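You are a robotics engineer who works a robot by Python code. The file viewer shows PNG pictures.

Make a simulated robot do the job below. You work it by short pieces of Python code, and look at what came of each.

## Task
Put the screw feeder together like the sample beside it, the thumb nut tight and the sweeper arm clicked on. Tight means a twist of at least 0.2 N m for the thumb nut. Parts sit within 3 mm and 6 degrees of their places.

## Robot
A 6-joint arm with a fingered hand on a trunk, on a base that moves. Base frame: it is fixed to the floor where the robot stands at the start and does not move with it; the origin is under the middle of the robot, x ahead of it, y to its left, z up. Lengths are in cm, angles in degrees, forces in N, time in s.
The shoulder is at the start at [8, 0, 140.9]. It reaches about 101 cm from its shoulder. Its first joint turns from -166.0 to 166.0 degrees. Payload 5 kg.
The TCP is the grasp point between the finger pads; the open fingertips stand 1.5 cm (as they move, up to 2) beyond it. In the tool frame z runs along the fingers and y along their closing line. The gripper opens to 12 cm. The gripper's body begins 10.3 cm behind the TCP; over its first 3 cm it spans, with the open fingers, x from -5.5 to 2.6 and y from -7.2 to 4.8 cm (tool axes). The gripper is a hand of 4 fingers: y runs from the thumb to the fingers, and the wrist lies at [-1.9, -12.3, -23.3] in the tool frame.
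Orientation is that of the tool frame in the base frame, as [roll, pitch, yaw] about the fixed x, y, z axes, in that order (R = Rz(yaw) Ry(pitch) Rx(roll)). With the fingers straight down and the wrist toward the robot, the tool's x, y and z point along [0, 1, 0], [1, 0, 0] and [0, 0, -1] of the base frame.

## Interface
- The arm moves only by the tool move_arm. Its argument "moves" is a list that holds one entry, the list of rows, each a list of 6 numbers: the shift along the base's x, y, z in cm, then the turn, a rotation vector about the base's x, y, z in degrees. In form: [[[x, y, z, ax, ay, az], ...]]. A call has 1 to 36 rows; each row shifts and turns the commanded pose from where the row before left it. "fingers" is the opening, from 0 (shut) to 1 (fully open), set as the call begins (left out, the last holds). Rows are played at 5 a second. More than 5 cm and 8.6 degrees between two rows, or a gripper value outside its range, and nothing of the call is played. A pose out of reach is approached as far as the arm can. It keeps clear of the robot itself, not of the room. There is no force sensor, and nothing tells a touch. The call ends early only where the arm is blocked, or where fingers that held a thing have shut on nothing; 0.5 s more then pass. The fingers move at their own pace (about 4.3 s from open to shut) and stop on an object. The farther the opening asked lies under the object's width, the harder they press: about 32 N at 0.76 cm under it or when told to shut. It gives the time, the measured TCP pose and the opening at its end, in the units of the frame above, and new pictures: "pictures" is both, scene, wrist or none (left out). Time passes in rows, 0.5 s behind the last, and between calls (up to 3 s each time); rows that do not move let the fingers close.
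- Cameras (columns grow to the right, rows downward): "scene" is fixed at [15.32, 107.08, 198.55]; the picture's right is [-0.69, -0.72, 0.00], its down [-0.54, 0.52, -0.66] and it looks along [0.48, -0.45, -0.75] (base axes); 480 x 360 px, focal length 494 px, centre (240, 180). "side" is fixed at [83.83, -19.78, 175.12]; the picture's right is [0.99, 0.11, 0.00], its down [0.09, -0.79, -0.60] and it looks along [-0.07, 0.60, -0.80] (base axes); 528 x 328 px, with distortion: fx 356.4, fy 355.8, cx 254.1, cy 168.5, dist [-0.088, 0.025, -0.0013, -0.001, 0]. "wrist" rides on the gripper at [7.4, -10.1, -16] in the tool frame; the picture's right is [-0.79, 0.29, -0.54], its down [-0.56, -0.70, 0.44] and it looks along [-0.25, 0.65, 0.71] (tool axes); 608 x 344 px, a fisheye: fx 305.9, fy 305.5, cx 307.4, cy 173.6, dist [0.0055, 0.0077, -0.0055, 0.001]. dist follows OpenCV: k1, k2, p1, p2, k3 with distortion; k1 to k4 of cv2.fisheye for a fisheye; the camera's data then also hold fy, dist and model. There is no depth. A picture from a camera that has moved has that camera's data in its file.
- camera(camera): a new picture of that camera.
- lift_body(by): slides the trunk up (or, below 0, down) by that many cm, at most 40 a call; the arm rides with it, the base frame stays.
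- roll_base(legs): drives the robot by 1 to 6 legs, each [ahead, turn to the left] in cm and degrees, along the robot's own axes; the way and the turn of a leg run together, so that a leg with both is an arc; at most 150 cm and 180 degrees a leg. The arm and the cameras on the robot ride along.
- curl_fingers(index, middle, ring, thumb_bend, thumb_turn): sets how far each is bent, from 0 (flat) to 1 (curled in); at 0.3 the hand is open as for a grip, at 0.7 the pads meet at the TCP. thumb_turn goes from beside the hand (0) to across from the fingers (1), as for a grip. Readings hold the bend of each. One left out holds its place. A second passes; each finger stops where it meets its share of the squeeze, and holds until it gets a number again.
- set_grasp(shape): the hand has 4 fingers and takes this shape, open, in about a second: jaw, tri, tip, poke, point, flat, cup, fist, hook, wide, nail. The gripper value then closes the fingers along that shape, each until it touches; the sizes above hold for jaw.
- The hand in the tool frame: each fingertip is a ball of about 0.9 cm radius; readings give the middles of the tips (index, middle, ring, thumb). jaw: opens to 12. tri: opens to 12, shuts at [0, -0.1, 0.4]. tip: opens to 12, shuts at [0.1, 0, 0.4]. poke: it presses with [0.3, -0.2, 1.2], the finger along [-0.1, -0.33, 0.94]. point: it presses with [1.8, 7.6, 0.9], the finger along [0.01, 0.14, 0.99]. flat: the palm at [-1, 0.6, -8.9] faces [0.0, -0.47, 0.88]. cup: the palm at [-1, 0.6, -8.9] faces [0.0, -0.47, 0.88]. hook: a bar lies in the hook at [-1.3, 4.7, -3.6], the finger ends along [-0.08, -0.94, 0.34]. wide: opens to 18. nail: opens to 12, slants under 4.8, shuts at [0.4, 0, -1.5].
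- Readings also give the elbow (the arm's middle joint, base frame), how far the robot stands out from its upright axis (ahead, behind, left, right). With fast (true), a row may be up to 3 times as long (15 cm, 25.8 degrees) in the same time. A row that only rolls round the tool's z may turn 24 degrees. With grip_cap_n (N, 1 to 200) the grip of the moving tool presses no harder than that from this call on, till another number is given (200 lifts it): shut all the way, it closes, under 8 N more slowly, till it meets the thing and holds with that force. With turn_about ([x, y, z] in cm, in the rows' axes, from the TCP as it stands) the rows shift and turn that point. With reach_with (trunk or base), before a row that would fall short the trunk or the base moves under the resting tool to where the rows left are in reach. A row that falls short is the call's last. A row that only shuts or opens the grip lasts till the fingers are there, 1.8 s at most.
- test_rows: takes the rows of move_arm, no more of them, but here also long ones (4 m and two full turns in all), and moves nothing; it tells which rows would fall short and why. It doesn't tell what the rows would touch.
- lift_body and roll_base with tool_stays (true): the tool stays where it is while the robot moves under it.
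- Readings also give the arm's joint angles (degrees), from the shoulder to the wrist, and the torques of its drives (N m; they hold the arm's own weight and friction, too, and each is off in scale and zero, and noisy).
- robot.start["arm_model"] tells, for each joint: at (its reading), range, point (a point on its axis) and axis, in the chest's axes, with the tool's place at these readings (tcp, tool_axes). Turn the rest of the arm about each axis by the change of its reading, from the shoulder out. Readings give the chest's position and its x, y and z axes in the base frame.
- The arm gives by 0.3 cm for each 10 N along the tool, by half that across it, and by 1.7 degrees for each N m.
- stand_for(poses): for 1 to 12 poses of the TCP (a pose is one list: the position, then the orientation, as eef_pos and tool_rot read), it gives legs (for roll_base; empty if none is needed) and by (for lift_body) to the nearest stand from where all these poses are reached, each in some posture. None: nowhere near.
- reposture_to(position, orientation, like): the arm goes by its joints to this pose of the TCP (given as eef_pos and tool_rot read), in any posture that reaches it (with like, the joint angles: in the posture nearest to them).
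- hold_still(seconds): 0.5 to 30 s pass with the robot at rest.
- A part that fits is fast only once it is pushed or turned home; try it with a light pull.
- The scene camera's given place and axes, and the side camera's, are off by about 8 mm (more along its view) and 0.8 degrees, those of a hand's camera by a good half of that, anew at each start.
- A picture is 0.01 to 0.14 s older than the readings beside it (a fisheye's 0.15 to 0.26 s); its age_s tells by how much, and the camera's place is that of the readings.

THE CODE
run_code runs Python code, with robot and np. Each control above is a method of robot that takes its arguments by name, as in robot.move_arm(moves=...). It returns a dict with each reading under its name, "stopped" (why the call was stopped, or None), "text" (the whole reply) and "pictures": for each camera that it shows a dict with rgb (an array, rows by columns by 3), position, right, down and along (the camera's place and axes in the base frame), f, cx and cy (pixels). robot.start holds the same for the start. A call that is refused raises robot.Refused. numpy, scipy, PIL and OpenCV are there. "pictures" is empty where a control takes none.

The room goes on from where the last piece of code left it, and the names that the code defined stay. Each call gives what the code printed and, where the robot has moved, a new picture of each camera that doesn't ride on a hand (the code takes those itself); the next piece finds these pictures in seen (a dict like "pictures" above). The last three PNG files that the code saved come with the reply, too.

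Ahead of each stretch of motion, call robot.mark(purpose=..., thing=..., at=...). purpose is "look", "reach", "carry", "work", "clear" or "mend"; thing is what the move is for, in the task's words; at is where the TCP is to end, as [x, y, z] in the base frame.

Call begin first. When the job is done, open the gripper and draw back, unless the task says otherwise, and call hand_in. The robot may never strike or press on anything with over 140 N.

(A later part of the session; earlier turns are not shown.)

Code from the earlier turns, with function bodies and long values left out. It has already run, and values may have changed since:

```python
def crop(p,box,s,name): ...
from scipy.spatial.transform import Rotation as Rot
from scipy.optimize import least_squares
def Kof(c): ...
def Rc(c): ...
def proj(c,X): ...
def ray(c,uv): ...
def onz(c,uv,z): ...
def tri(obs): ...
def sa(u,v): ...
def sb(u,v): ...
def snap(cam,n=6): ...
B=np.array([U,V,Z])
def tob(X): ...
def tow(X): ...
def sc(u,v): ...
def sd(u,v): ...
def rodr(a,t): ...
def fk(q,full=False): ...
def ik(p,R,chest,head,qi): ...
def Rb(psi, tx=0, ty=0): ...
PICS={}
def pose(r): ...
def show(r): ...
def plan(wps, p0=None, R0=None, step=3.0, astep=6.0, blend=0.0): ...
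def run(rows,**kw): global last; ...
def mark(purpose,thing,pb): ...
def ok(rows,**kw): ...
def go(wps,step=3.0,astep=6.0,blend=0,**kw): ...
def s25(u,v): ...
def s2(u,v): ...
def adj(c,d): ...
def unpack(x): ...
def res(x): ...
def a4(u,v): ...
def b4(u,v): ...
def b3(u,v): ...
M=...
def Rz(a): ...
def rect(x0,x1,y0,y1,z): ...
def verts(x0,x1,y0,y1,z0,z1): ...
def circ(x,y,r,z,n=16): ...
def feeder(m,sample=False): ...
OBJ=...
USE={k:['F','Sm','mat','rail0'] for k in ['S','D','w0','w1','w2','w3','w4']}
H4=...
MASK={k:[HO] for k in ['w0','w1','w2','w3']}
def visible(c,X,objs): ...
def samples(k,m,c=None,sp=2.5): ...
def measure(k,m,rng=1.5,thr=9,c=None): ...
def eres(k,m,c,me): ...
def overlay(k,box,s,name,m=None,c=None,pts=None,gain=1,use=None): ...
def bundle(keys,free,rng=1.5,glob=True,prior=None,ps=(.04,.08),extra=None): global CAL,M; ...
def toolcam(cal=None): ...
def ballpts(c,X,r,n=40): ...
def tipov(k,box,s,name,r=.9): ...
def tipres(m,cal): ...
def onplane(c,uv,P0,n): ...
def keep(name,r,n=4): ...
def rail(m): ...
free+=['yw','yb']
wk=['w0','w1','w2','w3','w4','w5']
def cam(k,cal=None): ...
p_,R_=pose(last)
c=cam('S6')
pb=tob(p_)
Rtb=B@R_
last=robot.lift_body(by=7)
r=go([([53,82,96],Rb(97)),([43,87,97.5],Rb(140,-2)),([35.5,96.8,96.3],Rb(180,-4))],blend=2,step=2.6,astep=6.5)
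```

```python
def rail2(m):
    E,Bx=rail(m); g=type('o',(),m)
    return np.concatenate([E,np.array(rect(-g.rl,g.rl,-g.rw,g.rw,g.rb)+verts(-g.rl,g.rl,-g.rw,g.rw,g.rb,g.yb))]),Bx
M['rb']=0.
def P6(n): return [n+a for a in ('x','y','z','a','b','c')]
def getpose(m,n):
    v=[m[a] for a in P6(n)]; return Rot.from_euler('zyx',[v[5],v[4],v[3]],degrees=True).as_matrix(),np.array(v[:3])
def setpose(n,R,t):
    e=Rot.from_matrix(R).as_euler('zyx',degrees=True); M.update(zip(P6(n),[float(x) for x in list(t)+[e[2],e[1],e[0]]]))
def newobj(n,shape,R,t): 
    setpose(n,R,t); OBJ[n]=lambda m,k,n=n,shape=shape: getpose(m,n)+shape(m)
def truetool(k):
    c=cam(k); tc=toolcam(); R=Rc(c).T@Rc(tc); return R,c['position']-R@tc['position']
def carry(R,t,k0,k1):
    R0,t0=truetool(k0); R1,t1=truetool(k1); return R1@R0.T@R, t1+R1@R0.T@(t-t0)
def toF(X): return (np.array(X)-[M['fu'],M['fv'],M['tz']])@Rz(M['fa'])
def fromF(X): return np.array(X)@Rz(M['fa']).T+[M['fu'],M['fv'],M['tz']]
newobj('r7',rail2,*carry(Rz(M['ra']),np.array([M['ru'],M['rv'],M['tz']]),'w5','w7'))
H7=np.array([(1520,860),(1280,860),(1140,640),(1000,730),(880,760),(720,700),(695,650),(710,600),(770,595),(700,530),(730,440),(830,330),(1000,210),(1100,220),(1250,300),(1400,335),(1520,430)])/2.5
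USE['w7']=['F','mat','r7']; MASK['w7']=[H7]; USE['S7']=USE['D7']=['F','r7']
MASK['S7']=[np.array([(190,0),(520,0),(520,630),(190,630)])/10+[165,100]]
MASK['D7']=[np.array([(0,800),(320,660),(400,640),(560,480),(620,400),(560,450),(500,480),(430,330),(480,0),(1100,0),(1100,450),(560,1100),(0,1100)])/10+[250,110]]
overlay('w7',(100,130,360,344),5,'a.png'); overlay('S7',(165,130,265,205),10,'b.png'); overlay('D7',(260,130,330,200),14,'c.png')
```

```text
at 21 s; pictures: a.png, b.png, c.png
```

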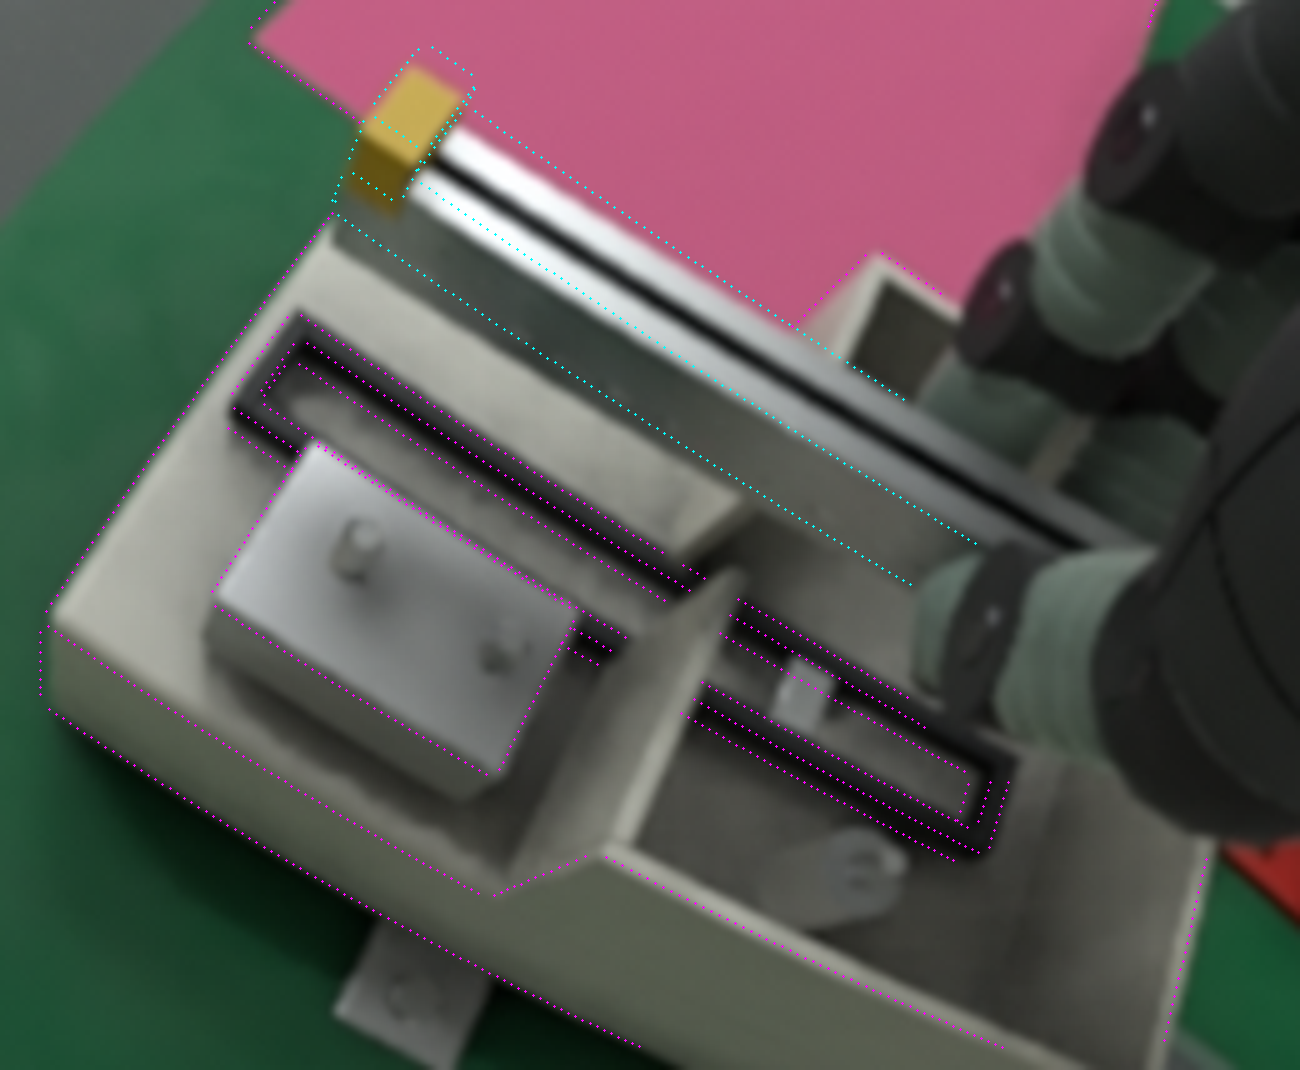

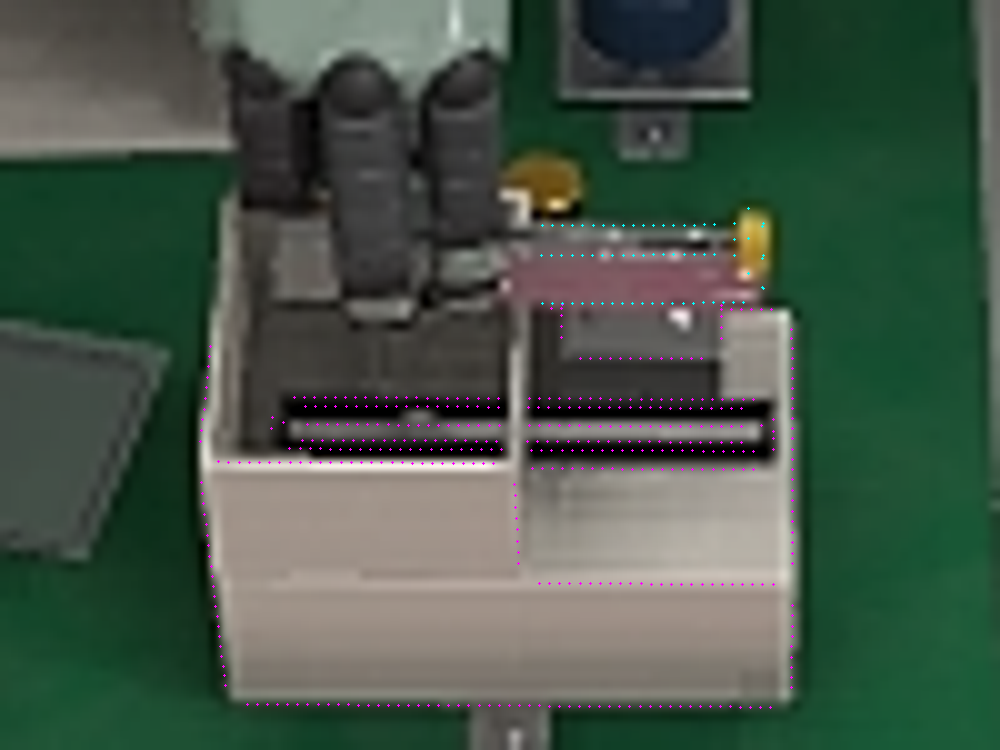

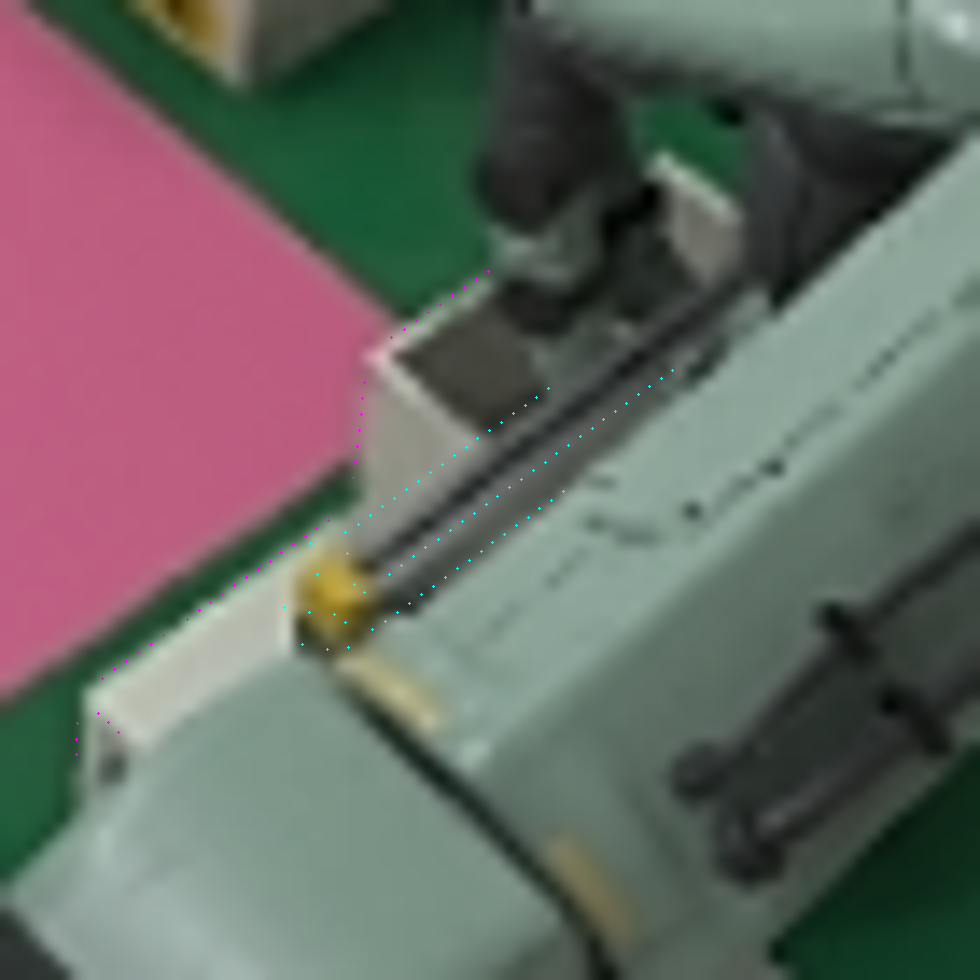

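```python
M.update(dz=6.0,bw2=5.45,bl2=8.45,cz=6.8,kz=8.2,cy1=6.95,cy0=-7.9,bz=0.05,wt=.3,sw=.85)
def feeder(m,sample=False):
    g=type('o',(),m); E=[]
    E+=rect(-g.bw,g.bw,g.hy,g.bl,g.hh)[1:]
    E+=[((-g.bw2,-g.bl2,g.dh),(-g.bw2,g.hy,g.dh)),((g.bw2,-g.bl2,g.dh),(g.bw2,g.hy,g.dh)),((-g.bw2,-g.bl2,g.dh),(g.bw2,-g.bl2,g.dh))]
    E+=rect(-g.bw2,g.bw2,-g.bl2,g.bl2,g.bz)
    for s_ in (-1,1): E+=[((s_*g.bw,g.bl,g.dz),(s_*g.bw,g.bl,g.hh)),((s_*g.bw,g.hy,g.dz),(s_*g.bw,g.hy,g.hh))]
    Bx=[(-g.bw2,g.bw2,-g.bl2,g.bl2,g.bz,min(g.dh,g.dz)),(-g.bw,-g.bw+g.wt,g.hy,g.bl,5.5,g.hh),(g.bw-g.wt,g.bw,g.hy,g.bl,5.5,g.hh),(-g.bw,g.bw,g.bl-g.wt,g.bl,5.5,g.hh),(-g.bw,-g.sw,g.hy,g.hy+g.wt,5.5,g.hh),(g.sw,g.bw,g.hy,g.hy+g.wt,5.5,g.hh),(g.kx0,g.kx1,g.ky0,g.ky1,5,g.kz)]
    if not sample:
        E+=rect(-g.bw+g.wt,g.bw-g.wt,g.hy+g.wt,g.bl-g.wt,g.hh)[1:]+[((-g.bw+g.wt,g.hy+g.wt,g.hh),(-g.sw,g.hy+g.wt,g.hh)),((g.bw-g.wt,g.hy+g.wt,g.hh),(g.sw,g.hy+g.wt,g.hh))]
        E+=rect(-g.cw,g.cw,g.cy0,g.cy1,g.cz)+rect(-g.cw,g.cw,g.cy0,g.cy1,g.dz)+rect(-g.cw+g.ct,g.cw-g.ct,g.cy0+g.ct,g.cy1-g.ct,g.cz)+rect(-g.cw+g.ct,g.cw-g.ct,g.cy0+g.ct,g.cy1-g.ct,g.dz)
        E+=rect(g.kx0,g.kx1,g.ky0,g.ky1,g.kz)
        Bx+=[(-g.cw,-g.cw+g.ct,g.cy0,g.cy1,5,g.cz),(g.cw-g.ct,g.cw,g.cy0,g.cy1,5,g.cz),(-g.cw,g.cw,g.cy0,g.cy0+g.ct,5,g.cz),(-g.cw,g.cw,g.cy1-g.ct,g.cy1,5,g.cz)]
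    return np.array(E,float),np.array(Bx,float)
def initpose(n,obs,sp=.3,sa=3):
    x0=np.array([M[a] for a in P6(n)])
    def rs(x):
        R,t=getpose(dict(zip(P6(n),x)),n)
        return np.r_[np.concatenate([(proj(cam(k),R@np.array(X)+t)[0]-uv)/.5 for k,X,uv in obs]),(x-x0)/np.array([sp]*3+[sa]*3)]
    s=least_squares(rs,x0); M.update(zip(P6(n),s.x)); print('init',s.x,np.round(s.fun,1))
def px(box,s): return lambda u,v: np.array([box[0]+u/s-.5,box[1]+v/s-.5])
free=[f for f in free]+['dz','bw2','bl2','wt']; wk+=['w7']
USE['w7']=['F','mat']; MASK['w7']=[H7,np.array([(410,445),(450,345),(830,580),(730,640)])/2.5]
PR={'dz':(6.0,.15)}
bundle(['S','D']+wk,free,2,extra=tipres,ps=(.08,.12),prior=PR); bundle(['S','D']+wk,free,1.25,extra=tipres,ps=(.08,.12),prior=PR)
a=px((100,130),5); g=type('o',(),M)
initpose('r7',[('w7',(-g.rl,g.yw,g.yh),a(414,64)),('w7',(-g.rl+g.yl,g.yw,g.yh),a(465,96)),('w7',(-g.rl+g.yl,-g.yw,g.yh),a(412,168)),('w7',(-g.rl,-g.yw,g.yh),a(359,135)),('w7',(-g.rl,-g.yw,0),a(331,246))])
overlay('w7',(100,130,360,344),5,'a.png',use=['F','r7'])
```

```text
tz=81.961(0.095) fu=35.408(0.047) fv=94.502(0.061) fa=-0.073(0.112) su=10.388(0.067) sv=112.146(0.087) sa=-0.181(0.153) bw=5.535(0.011) bl=8.543(0.038) dh=5.800(0.031) hh=10.998(0.035) hy=-0.499(0.034) cw=1.037(0.009) cy0=-7.965(0.037) cy1=6.978(0.042) cz=6.698(0.034) ct=0.361(0.013) kx0=1.388(0.017) kx1=4.346(0.019) ky0=-6.403(0.036) ky1=-1.592(0.036) kz=8.093(0.044) mu=13.839(0.060) mv=91.467(0.068) ma=0.008(0.123) mw=12.134(0.025) ml=10.586(0.021) ru=53.774(0.126) rv=82.008(0.079) ra=-0.056(0.164) rl=7.068(0.113) rw=0.634(0.007) rh=1.900(0.109) yl=0.822(0.025) yh=2.518(0.108) yw=0.626(0.020) yb=1.156(0.133) dz=6.039(0.035) bw2=5.505(0.012) bl2=8.528(0.033) wt=0.308(0.010)
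he [ 0.152  0.068  0.158 -0.322  0.019  0.051] [0.041 0.048 0.087 0.079 0.081 0.097] 
S [ 0.116  0.295 -0.487 -0.213  0.257 -0.384]  n 467 med 0.22
D [ 0.332  0.027 -0.327 -0.14   0.19   0.155]  n 419 med 0.17
w0 [-0.01  -0.003  0.021 -0.026 -0.071 -0.024]  n 239 med 0.15
w1 [-0.029  0.088 -0.021 -0.126 -0.024 -0.099]  n 163 med 0.11
w2 [ 0.003 -0.052  0.013  0.042  0.034  0.023]  n 183 med 0.10
w3 [-0.011 -0.043  0.101 -0.013  0.095  0.021]  n 732 med 0.11
w4 [ 0.014 -0.071 -0.095  0.041 -0.034  0.163]  n 626 med 0.13
w5 [ 0.038  0.029 -0.027 -0.05  -0.001  0.001]  n 274 med 0.07
w7 [-0.056  0.01   0.004  0.137 -0.036 -0.066]  n 684 med 0.10
tz=81.959(0.095) fu=35.406(0.047) fv=94.512(0.060) fa=-0.061(0.111) su=10.386(0.067) sv=112.145(0.086) sa=-0.184(0.152) bw=5.541(0.011) bl=8.551(0.036) dh=5.799(0.031) hh=10.981(0.033) hy=-0.510(0.033) cw=1.036(0.008) cy0=-7.971(0.035) cy1=6.979(0.041) cz=6.691(0.032) ct=0.359(0.012) kx0=1.390(0.017) kx1=4.349(0.019) ky0=-6.407(0.035) ky1=-1.594(0.035) kz=8.089(0.044) mu=13.832(0.060) mv=91.477(0.067) ma=0.007(0.123) mw=12.137(0.025) ml=10.591(0.021) ru=53.770(0.124) rv=82.009(0.079) ra=-0.048(0.162) rl=7.062(0.112) rw=0.634(0.007) rh=1.906(0.109) yl=0.823(0.025) yh=2.524(0.108) yw=0.625(0.020) yb=1.164(0.133) dz=6.031(0.034) bw2=5.505(0.012) bl2=8.534(0.031) wt=0.324(0.009)
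he [ 0.155  0.078  0.161 -0.3    0.013  0.059] [0.041 0.048 0.087 0.078 0.081 0.097] 
S [ 0.079  0.234 -0.544 -0.239  0.268 -0.366]  n 459 med 0.18
D [ 0.362  0.008 -0.32  -0.146  0.176  0.169]  n 416 med 0.15
w0 [-0.014 -0.002  0.022 -0.029 -0.076 -0.036]  n 208 med 0.11
w1 [-0.029  0.092 -0.022 -0.126 -0.029 -0.097]  n 161 med 0.10
w2 [ 0.005 -0.047  0.014  0.043  0.026  0.024]  n 180 med 0.08
w3 [ 0.002 -0.051  0.087 -0.015  0.095  0.032]  n 790 med 0.11
w4 [ 0.014 -0.066 -0.094  0.044 -0.03   0.165]  n 616 med 0.12
w5 [ 0.03   0.024 -0.017 -0.048  0.011 -0.005]  n 268 med 0.07
w7 [-0.054  0.015  0.003  0.131 -0.032 -0.064]  n 698 med 0.10
init [35.363 94.086 94.673  5.031  1.353 91.276] [-1.4  0.4  0.7  1.1  1.4  0.2 -0.8 -0.8  0.1 -1.   0.1  0.2  0.5  1.8 -0.8  0.3]
at 21 s; pictures: a.png
```

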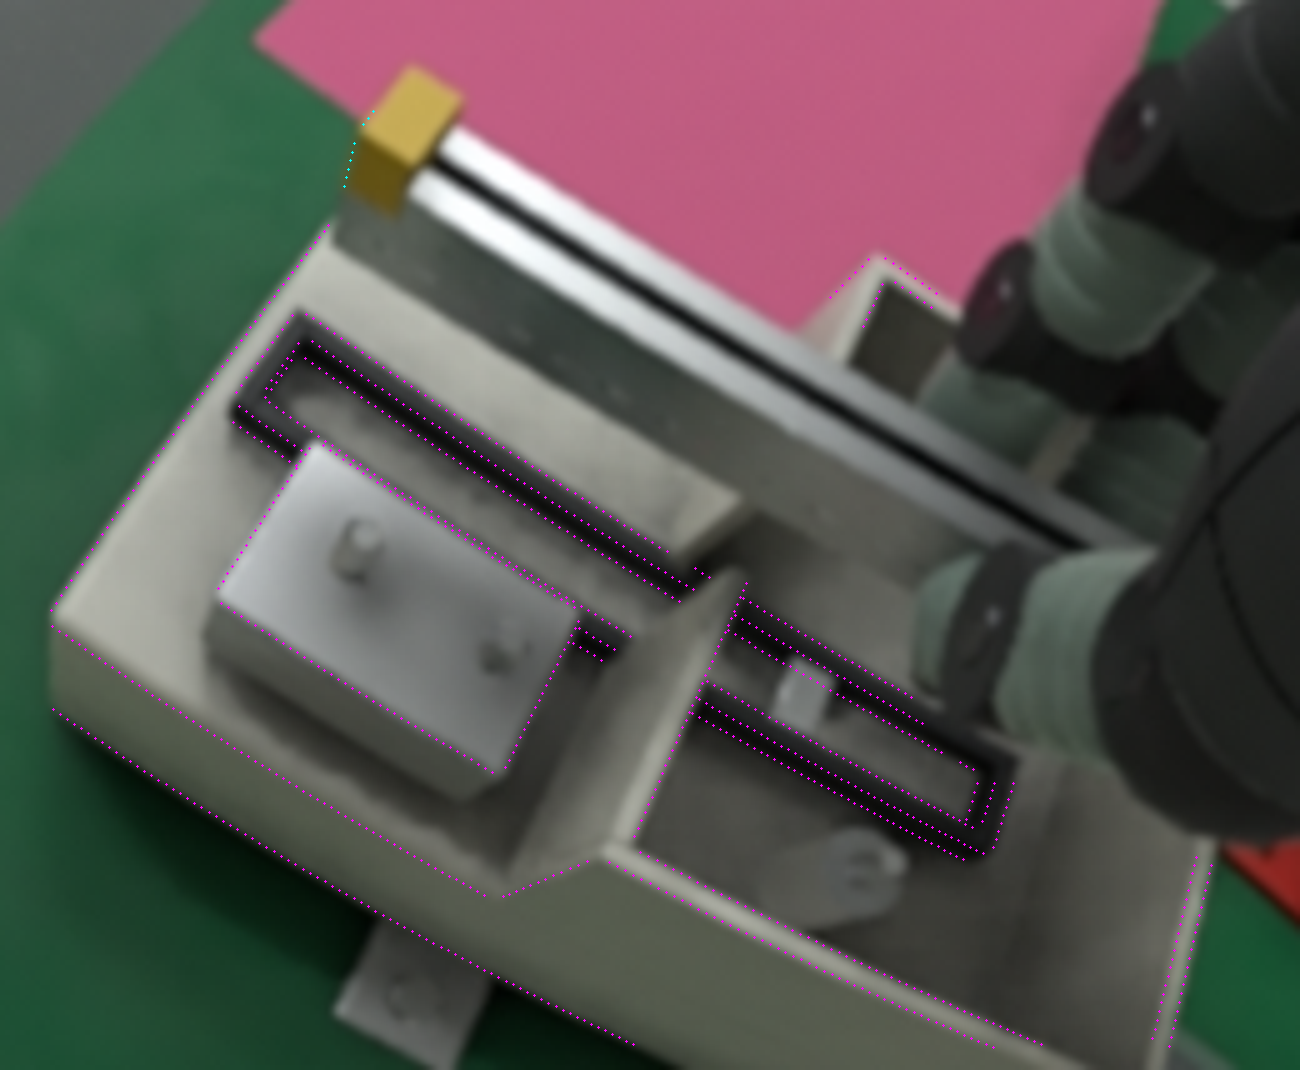

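```python
USE['w7']=['F','mat','r7']; MASK['w7']=[H7]
Rr,tr=carry(Rz(M['ra']),np.array([M['ru'],M['rv'],M['tz']]),'w5','w7'); setpose('r7',Rr,tr); print([round(M[a_],2) for a_ in P6('r7')])
def initpose(n,obs,lines=(),sp=.3,sa=3):
    x0=np.array([M[a] for a in P6(n)]); cs={k:cam(k) for k in set([o[0] for o in obs]+[o[0] for o in lines])}
    def rs(x):
        R,t=getpose(dict(zip(P6(n),x)),n); o=[(proj(cs[k],R@np.array(X)+t)[0]-uv)/.5 for k,X,uv in obs]
        for k,A,Bq,uv in lines:
            c=cs[k]; nn=np.cross(R@np.array(A)+t-c['position'],R@np.array(Bq)+t-c['position']); o.append([ray(c,uv)@nn/np.linalg.norm(nn)*c['f']/.5])
        return np.r_[np.concatenate(o),(x-x0)/np.array([sp]*3+[sa]*3)]
    s=least_squares(rs,x0); M.update(zip(P6(n),s.x)); print('init',s.x,np.round(s.fun,1))
initpose('r7',[('w7',(-g.rl,g.yw,g.yh),a(414,64)),('w7',(-g.rl+g.yl,g.yw,g.yh),a(465,96)),('w7',(-g.rl+g.yl,-g.yw,g.yh),a(412,168)),('w7',(-g.rl,-g.yw,g.yh),a(359,135)),('w7',(-g.rl,-g.yw,0),a(331,246))],
 [('w7',(-7,-g.rw,0),(7,-g.rw,0),a(740,497)),('w7',(-7,g.rw,g.rh),(7,g.rw,g.rh),a(790,331)),('w7',(-7,g.rw,g.rh),(7,g.rw,g.rh),a(1060,490))])
for i in range(2): bundle(['S','D','S7','D7']+wk,free+P6('r7')+['rb'],1.5,extra=tipres,ps=(.08,.12),prior=dict(PR,rb=(0,.02)))
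overlay('w7',(100,130,360,344),5,'a.png'); overlay('S7',(165,130,265,205),10,'b.png'); overlay('D7',(260,130,330,200),14,'c.png')
def railrep(n,k):
    R,t=getpose(M,n); print('bottom centre line in feeder: front',toF(R@[-7,0,0]+t),'mid',toF(t),'back',toF(R@[7,0,0]+t),'up',R[:,2])
    Rt,tt=truetool(k); print('in tool',(t-tt)@Rt,np.degrees(Rot.from_matrix(Rt.T@R@np.diag([-1,1,-1])).as_rotvec()),'true tcp',tt,'read',tob(PICS[k]['tp']))
railrep('r7','w7')
Rt,tt=truetool('w5'); print((np.array([M['ru'],M['rv'],M['tz']])-tt)@Rt)
```

```text
[35.33, 93.9, 94.47, -0.42, 3.92, 90.64]
init [35.591 94.097 94.712  4.989  0.83  89.809] [-0.8  0.5  1.1  1.8  0.9  0.2 -1.  -1.3 -0.6 -0.9  1.2 -0.6 -0.1  0.9  0.6  0.8  1.8 -1.  -0.3]
tz=81.973(0.095) fu=35.405(0.047) fv=94.509(0.059) fa=-0.065(0.111) su=10.385(0.067) sv=112.145(0.086) sa=-0.179(0.152) bw=5.541(0.011) bl=8.552(0.036) dh=5.781(0.030) hh=10.968(0.033) hy=-0.509(0.033) cw=1.036(0.008) cy0=-7.973(0.035) cy1=6.981(0.041) cz=6.677(0.031) ct=0.359(0.012) kx0=1.390(0.016) kx1=4.349(0.019) ky0=-6.407(0.035) ky1=-1.593(0.035) kz=8.074(0.042) mu=13.832(0.060) mv=91.474(0.067) ma=0.014(0.122) mw=12.138(0.025) ml=10.589(0.021) ru=53.769(0.122) rv=81.984(0.068) ra=-0.059(0.158) rl=7.057(0.109) rw=0.629(0.007) rh=1.949(0.063) yl=0.814(0.020) yh=2.553(0.071) yw=0.622(0.017) yb=1.204(0.094) dz=6.021(0.033) bw2=5.506(0.012) bl2=8.535(0.031) wt=0.323(0.009) r7x=35.569(0.096) r7y=94.068(0.124) r7z=94.626(0.159) r7a=4.225(1.039) r7b=0.547(1.030) r7c=90.047(0.711) rb=-0.000(0.020)
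he [ 0.156  0.079  0.158 -0.295  0.013  0.064] [0.041 0.048 0.087 0.077 0.081 0.095] 
S [-0.084  0.254 -0.52  -0.231  0.332 -0.396]  n 459 med 0.19
D [ 0.324  0.041 -0.301 -0.129  0.193  0.157]  n 415 med 0.16
w0 [-0.012 -0.002  0.022 -0.03  -0.073 -0.032]  n 222 med 0.11
w1 [-0.028  0.091 -0.026 -0.129 -0.026 -0.1  ]  n 162 med 0.10
w2 [ 0.006 -0.048  0.01   0.04   0.029  0.021]  n 182 med 0.08
w3 [ 0.003 -0.047  0.086 -0.016  0.095  0.033]  n 790 med 0.10
w4 [ 0.01  -0.058 -0.093  0.049 -0.03   0.172]  n 616 med 0.11
w5 [ 0.032  0.014 -0.007 -0.049 -0.003 -0.011]  n 275 med 0.07
w7 [-0.057  0.015  0.002  0.137 -0.027 -0.063]  n 874 med 0.10
tz=81.974(0.095) fu=35.405(0.047) fv=94.508(0.059) fa=-0.066(0.111) su=10.385(0.067) sv=112.146(0.086) sa=-0.180(0.152) bw=5.541(0.011) bl=8.552(0.036) dh=5.781(0.030) hh=10.967(0.033) hy=-0.509(0.033) cw=1.036(0.008) cy0=-7.974(0.035) cy1=6.980(0.041) cz=6.676(0.031) ct=0.359(0.012) kx0=1.390(0.016) kx1=4.349(0.019) ky0=-6.407(0.035) ky1=-1.593(0.035) kz=8.073(0.042) mu=13.833(0.060) mv=91.473(0.067) ma=0.015(0.122) mw=12.137(0.025) ml=10.590(0.021) ru=53.768(0.122) rv=81.981(0.068) ra=-0.054(0.158) rl=7.055(0.109) rw=0.629(0.007) rh=1.952(0.063) yl=0.811(0.020) yh=2.556(0.072) yw=0.622(0.018) yb=1.217(0.093) dz=6.020(0.033) bw2=5.506(0.012) bl2=8.534(0.031) wt=0.323(0.009) r7x=35.559(0.094) r7y=94.060(0.123) r7z=94.612(0.157) r7a=4.046(1.026) r7b=0.590(1.034) r7c=90.168(0.701) rb=-0.000(0.020)
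he [ 0.156  0.079  0.158 -0.295  0.013  0.066] [0.041 0.048 0.087 0.077 0.081 0.095] 
S [-0.085  0.245 -0.518 -0.235  0.332 -0.394]  n 458 med 0.19
D [ 0.32   0.048 -0.299 -0.125  0.195  0.155]  n 415 med 0.16
w0 [-0.011 -0.002  0.022 -0.031 -0.071 -0.031]  n 224 med 0.12
w1 [-0.027  0.09  -0.026 -0.13  -0.025 -0.1  ]  n 162 med 0.10
w2 [ 0.007 -0.049  0.01   0.039  0.03   0.021]  n 182 med 0.08
w3 [ 0.003 -0.047  0.085 -0.016  0.095  0.033]  n 791 med 0.10
w4 [ 0.009 -0.058 -0.093  0.049 -0.031  0.172]  n 616 med 0.11
w5 [ 0.031  0.014 -0.006 -0.049 -0.004 -0.012]  n 274 med 0.07
w7 [-0.057  0.016  0.002  0.139 -0.028 -0.063]  n 875 med 0.10
bottom centre line in feeder: front [ 0.183 -7.431 12.144] mid [ 0.155 -0.448 12.638] back [ 0.126  6.534 13.132] up [ 0.01  -0.071  0.997]
in tool [ 2.655 -0.236  1.706] [ 3.517 -3.945 -0.078] true tcp [35.434 96.711 96.335] read [35.382 96.73  96.37 ]
[ 2.81  -0.06   1.838]
at 21 s; pictures: a.png, b.png, c.png
```

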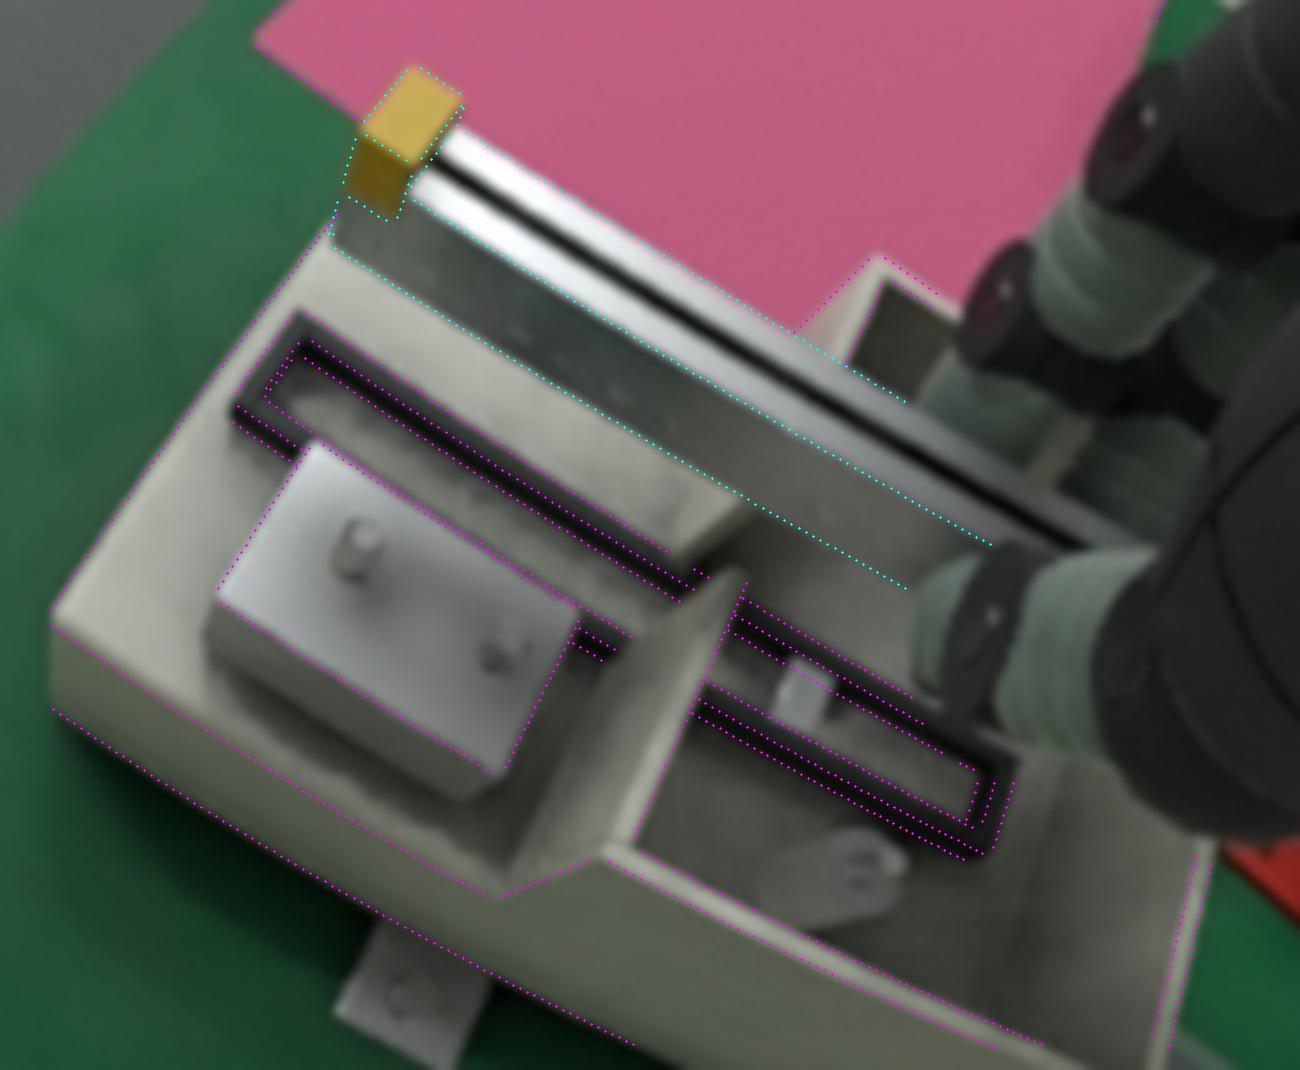

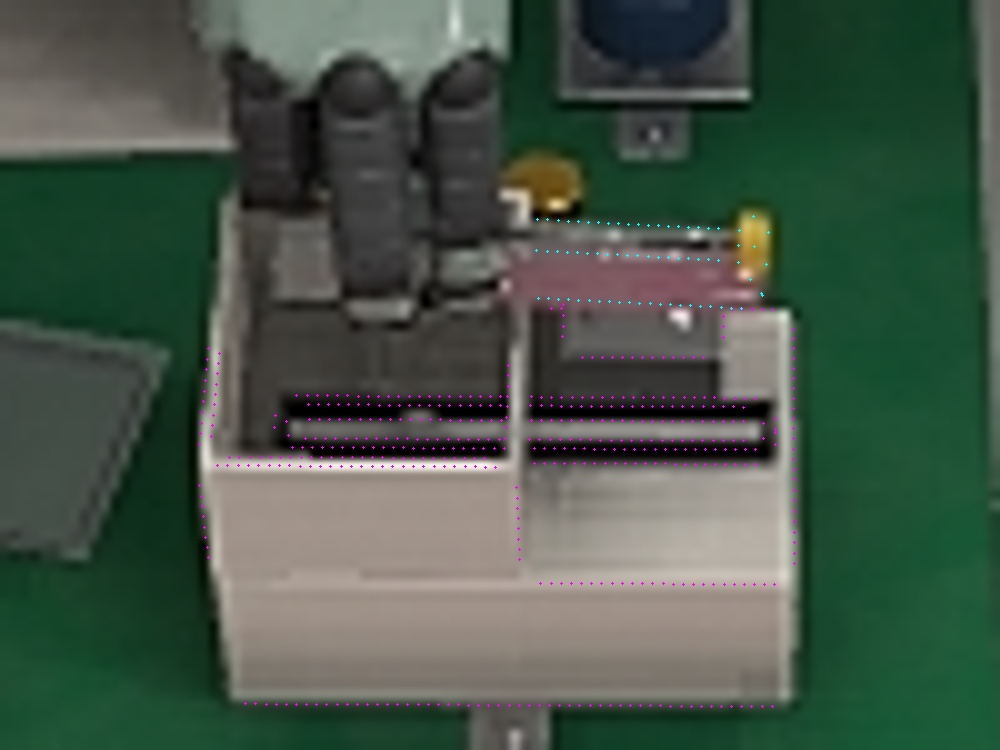

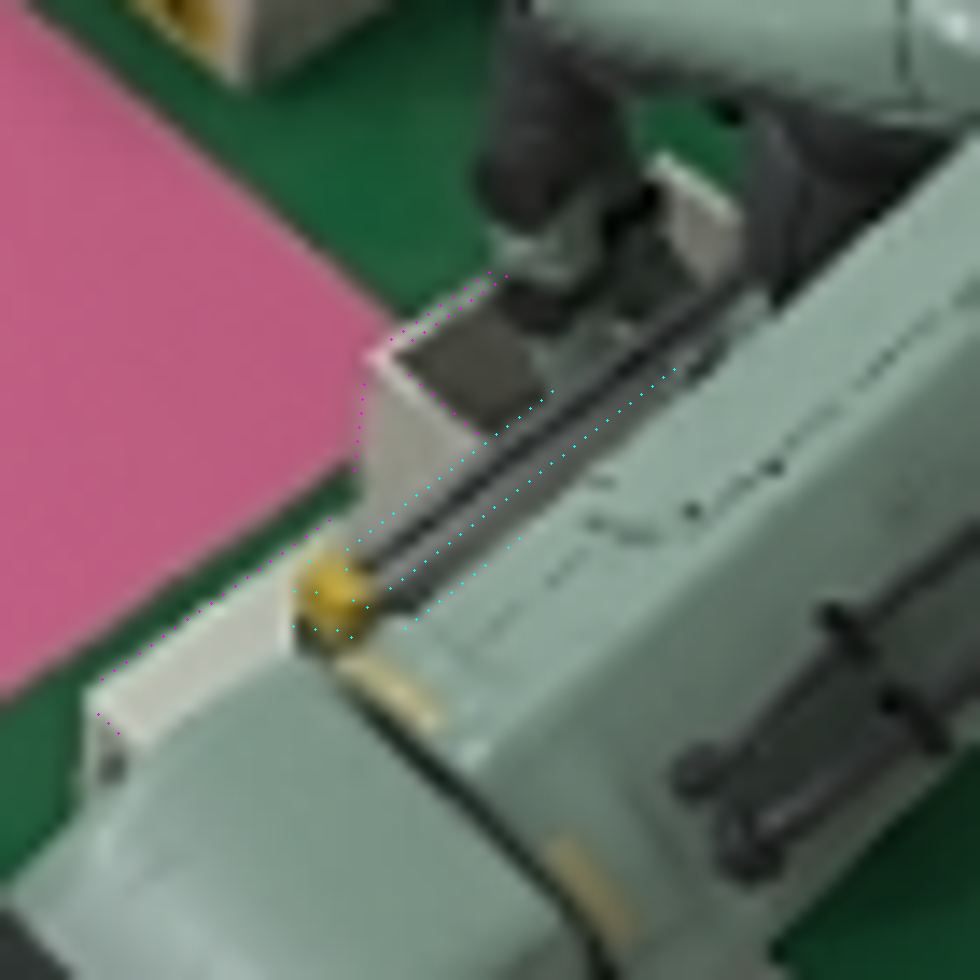

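```python
b=px((165,130),10); c7=cam('w7'); cS=cam('S7'); cD=cam('D7'); Rt,tt=truetool('w7')
for nm,q in (('PIP',a(1133,138)),('DIP',a(990,295))):
    for xt in (1.9,2.2,2.5,2.8):
        X=onplane(c7,q,tt+Rt[:,0]*xt,Rt[:,0]); print(nm,(X-tt)@Rt,toF(X),(proj(cS,X)[0]+.5-[165,130])*10,(proj(cD,X)[0]+.5-[260,130])*14)
crop(PICS['S7'],(185,132,245,180),18,'b.png')
```

```text
PIP [ 1.9    3.989 -2.976] [-3.729  0.276 17.611] [482.97 259.57] [481.265 181.826]
PIP [ 2.2    3.216 -3.7  ] [-2.905 -0.02  18.278] [493.944 221.463] [502.342 190.924]
PIP [ 2.5    2.443 -4.424] [-2.081 -0.317 18.944] [504.912 183.376] [523.853 200.211]
PIP [ 2.8    1.671 -5.148] [-1.257 -0.614 19.611] [515.874 145.31 ] [545.812 209.694]
DIP [ 1.9    2.804 -0.124] [-2.751  0.287 14.682] [487.201 306.203] [502.019 303.043]
DIP [ 2.2    2.097 -1.007] [-1.982 -0.01  15.512] [497.731 266.269] [521.779 306.494]
DIP [ 2.5    1.391 -1.89 ] [-1.212 -0.308 16.342] [508.279 226.264] [541.982 310.023]
DIP [ 2.8    0.684 -2.774] [-0.443 -0.605 17.172] [518.846 186.19 ] [562.641 313.633]
at 21 s; pictures: b.png
```

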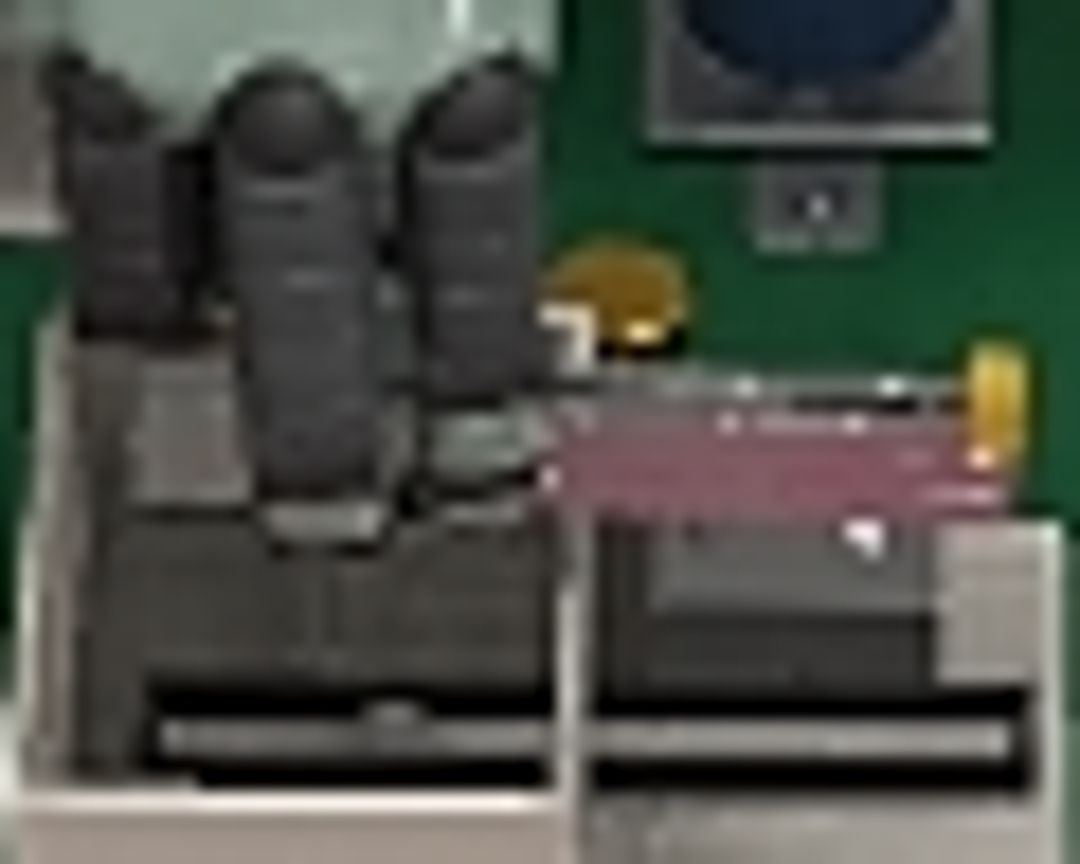

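```python
def Rv(ax,a): return Rot.from_euler(ax,a,degrees=True).as_matrix()
def delta(dR,piv,new):
    # rigid motion in the bench frame (turn dR about piv, piv goes to new) applied to the TCP as read
    p_,R_=pose(last); return (np.array(new)+dR@(tob(p_)-piv), B.T@dR@B@R_)
R,t=getpose(M,'r7'); piv=R@[-7,0,0]+t
w1=delta(Rv('x',-1.5),piv,fromF([0,-7.35,11.2]))
w2=delta(Rv('y',4)@Rv('x',-2.2),piv,fromF([0,-7.35,7.5]))
print(w1[0],w2[0])
r=go([w1,w2],step=0.8,astep=2)
def look(n,ns=4):
    keep('w%s'%n,last); PICS['S%s'%n]=snap('scene',ns); PICS['D%s'%n]=snap('side',ns)
    USE['w%s'%n]=['F','mat']; USE['S%s'%n]=['F']; USE['D%s'%n]=['F']; MASK['w%s'%n]=[H7]
look(8)
RM=np.array([(400,445),(450,340),(830,570),(730,640)])/2.5
MASK['w8']=[H7,RM]
for rg in (2.5,1.25): bundle(['w8'],[],rg,glob=False,ps=(.08,.15))
newobj('r8',rail2,*carry(*getpose(M,'r7'),'w7','w8')); MASK['w8']=[H7]
for k in ('w8','S8','D8'): USE[k]=USE[k]+['r8']
railrep('r8','w8')
overlay('w8',(100,110,360,344),5,'a.png'); overlay('S8',(175,130,255,205),12,'b.png'); overlay('D8',(255,130,335,210),12,'c.png')
```

```text
[35.199 96.867 95.173] [35.331 96.89  91.363]
every row is in reach
t 23.3 tcp_b [35.329 96.859 91.27 ] psi -179.95 z [-0.136 -0.032 -0.99 ] w 0.56 stop None
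   q [-43.6, 24.9, 0.0, 71.7, 45.3, -98.5, -86.6] tq [-2.34, 29.62, -1.37, 9.21, 1.45, -0.28, 0.17] chest [57.42, -0.11, 147.95]
   tips [[1.03, 1.08, 0.53], [-1.16, 1.25, 0.55], [-3.28, -0.5, -7.85], [0.01, -1.35, 0.38]] [0.68, 0.68, 1.0, 0.67, 1.0]
he [  7.212 -10.09  -16.109] [  34.837  -48.207 -140.565]

w8 [ 0.059  0.063  0.023  0.248  0.236 -0.12 ]  n 509 med 0.22

w8 [ 0.077  0.059  0.026  0.245  0.209 -0.136]  n 568 med 0.21
bottom centre line in feeder: front [-0.105 -7.155  7.463] mid [-0.121 -0.161  7.745] back [-0.136  6.833  8.027] up [ 0.08  -0.04   0.996]
in tool [ 2.655 -0.236  1.706] [ 3.517 -3.945 -0.078] true tcp [35.271 97.05  91.366] read [35.329 96.859 91.27 ]
at 23 s; pictures: scene, side, a.png, b.png, c.png
```

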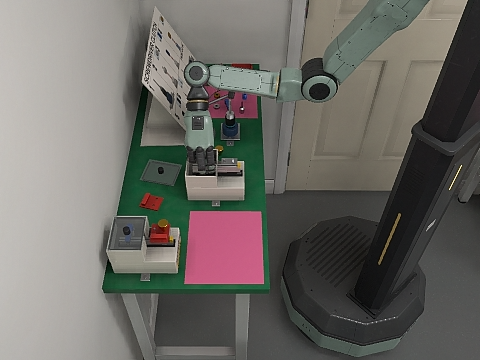

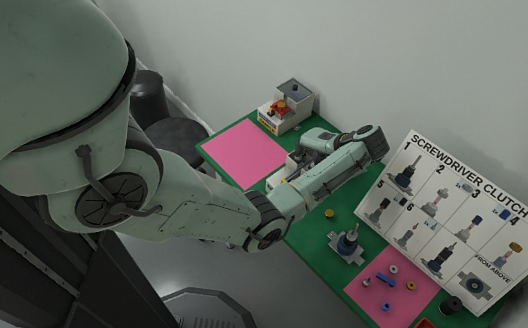

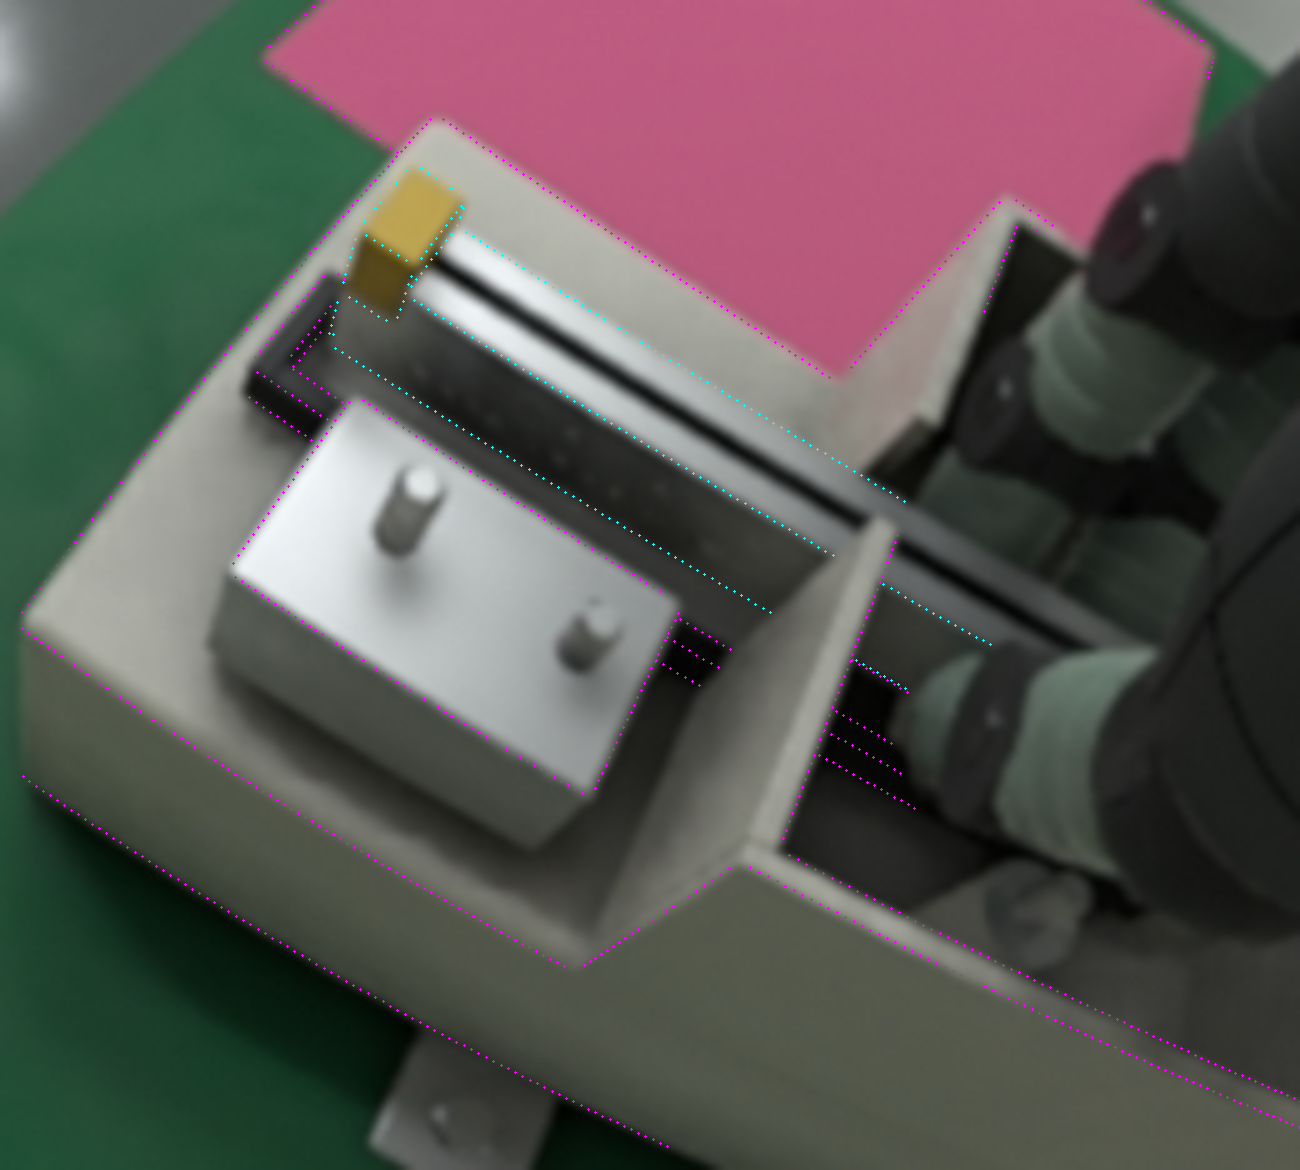

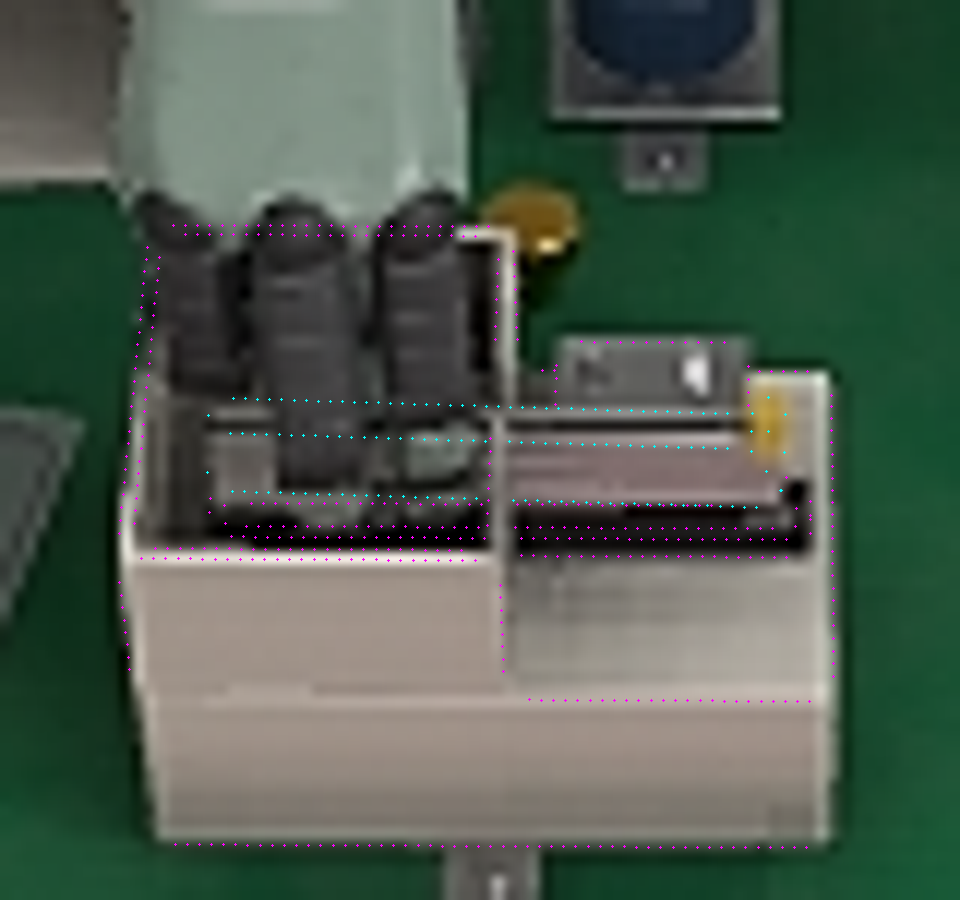

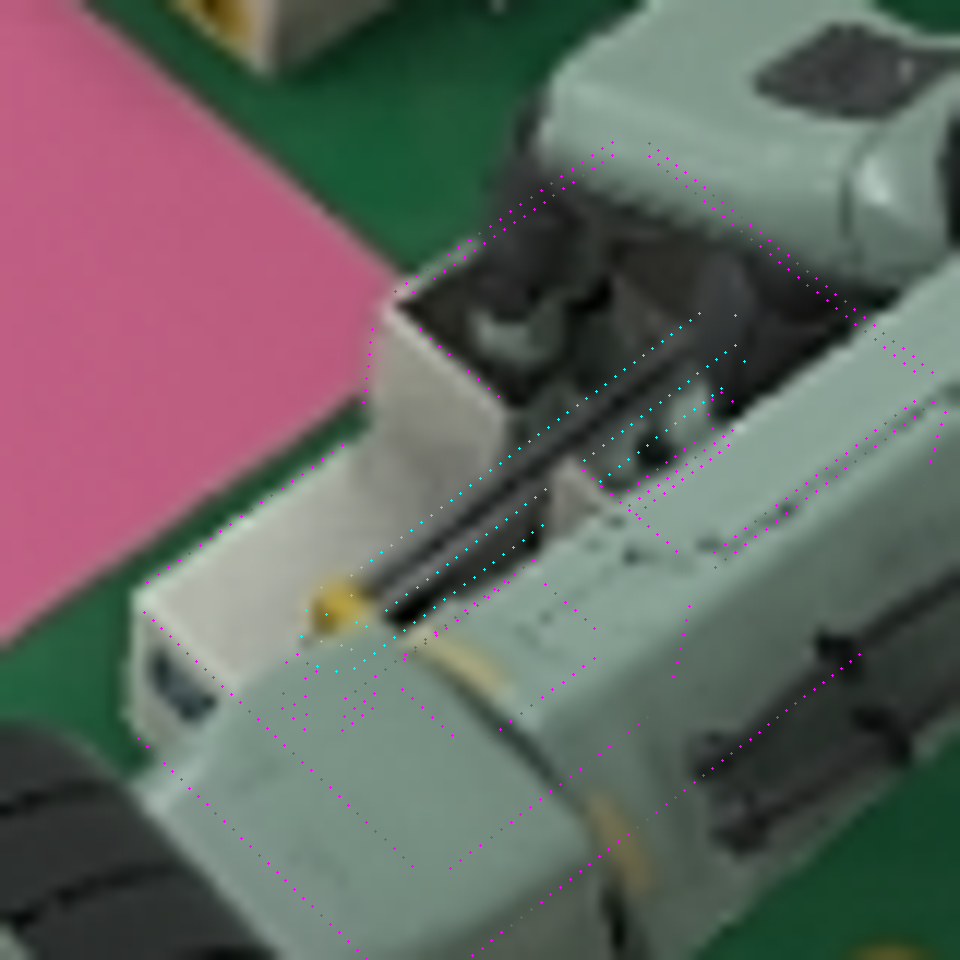

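```python
crop(np.clip(PICS['S8']['f32']*1.5,0,255).astype(np.uint8),(186,155,248,182),24,'a.png')
crop(np.clip(PICS['D8']['f32']*1.5,0,255).astype(np.uint8),(275,148,325,190),24,'b.png')
im=PICS['S8']['f32'].mean(2)
print('rows',list(range(161,178)))
for col in (193,194,195,196,197,219,222,225,228,231,234,236): print(col,np.round(im[161:178,col]).astype(int))
R,t=getpose(M,'r8'); c=cam('S8')
for x in (7,0,-6): print(x,proj(c,np.array([[x,-.6,1.95],[x,0,1.95],[x,.6,1.95],[x,.6,0]])@R.T+t).ravel())
```

```text
rows [161, 162, 163, 164, 165, 166, 167, 168, 169, 170, 171, 172, 173, 174, 175, 176, 177]
193 [ 32  25  49 110  36 106  91  97  99 112 107  56  15   0  83 218 141]
194 [ 35  22  50 106  33 101  86  87  91 102  99  37  16   0  87 219 141]
195 [ 22  16  58 105  36 102  88  85  90 100  99  38  17   0  67 223 143]
196 [ 46  60  65 108  39 103  90  91  91  99  96  52  10   0  10 228 143]
197 [ 44  41  43  80  44  86  89  86 107 111 102  54   0   6  10 231 143]
219 [ 66  60  51 127  36 112  90 122  95 121 107  44  18  21   8  60  95]
222 [100  90  84 134  26 131 105 122 103 125 124  48  13  20  16  82 111]
225 [ 74  96  89 137  25 138 114 116 116 115 133  54  16  22  16  73 128]
228 [ 95  94  87 140  25 148 118 118 114 116 141  11  25  25  13  78 135]
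231 [ 77  86  84 140  25 166 117 118 116 117 141  13  26  26  13  82 140]
234 [ 74  82  78 129  20 177 115 116 118 120 143  11  26  27  14  84 136]
236 [ 84  80  74 105  33 126 118 118 112 114 139   9  26  32  13  85 135]
7 [192.149 162.717 192.022 164.099 191.894 165.49  192.022 170.326]
0 [215.94  163.461 215.883 164.843 215.826 166.233 215.73  171.053]
-6 [236.261 164.096 236.264 165.478 236.266 166.868 235.981 171.674]
at 23 s; pictures: a.png, b.png
```

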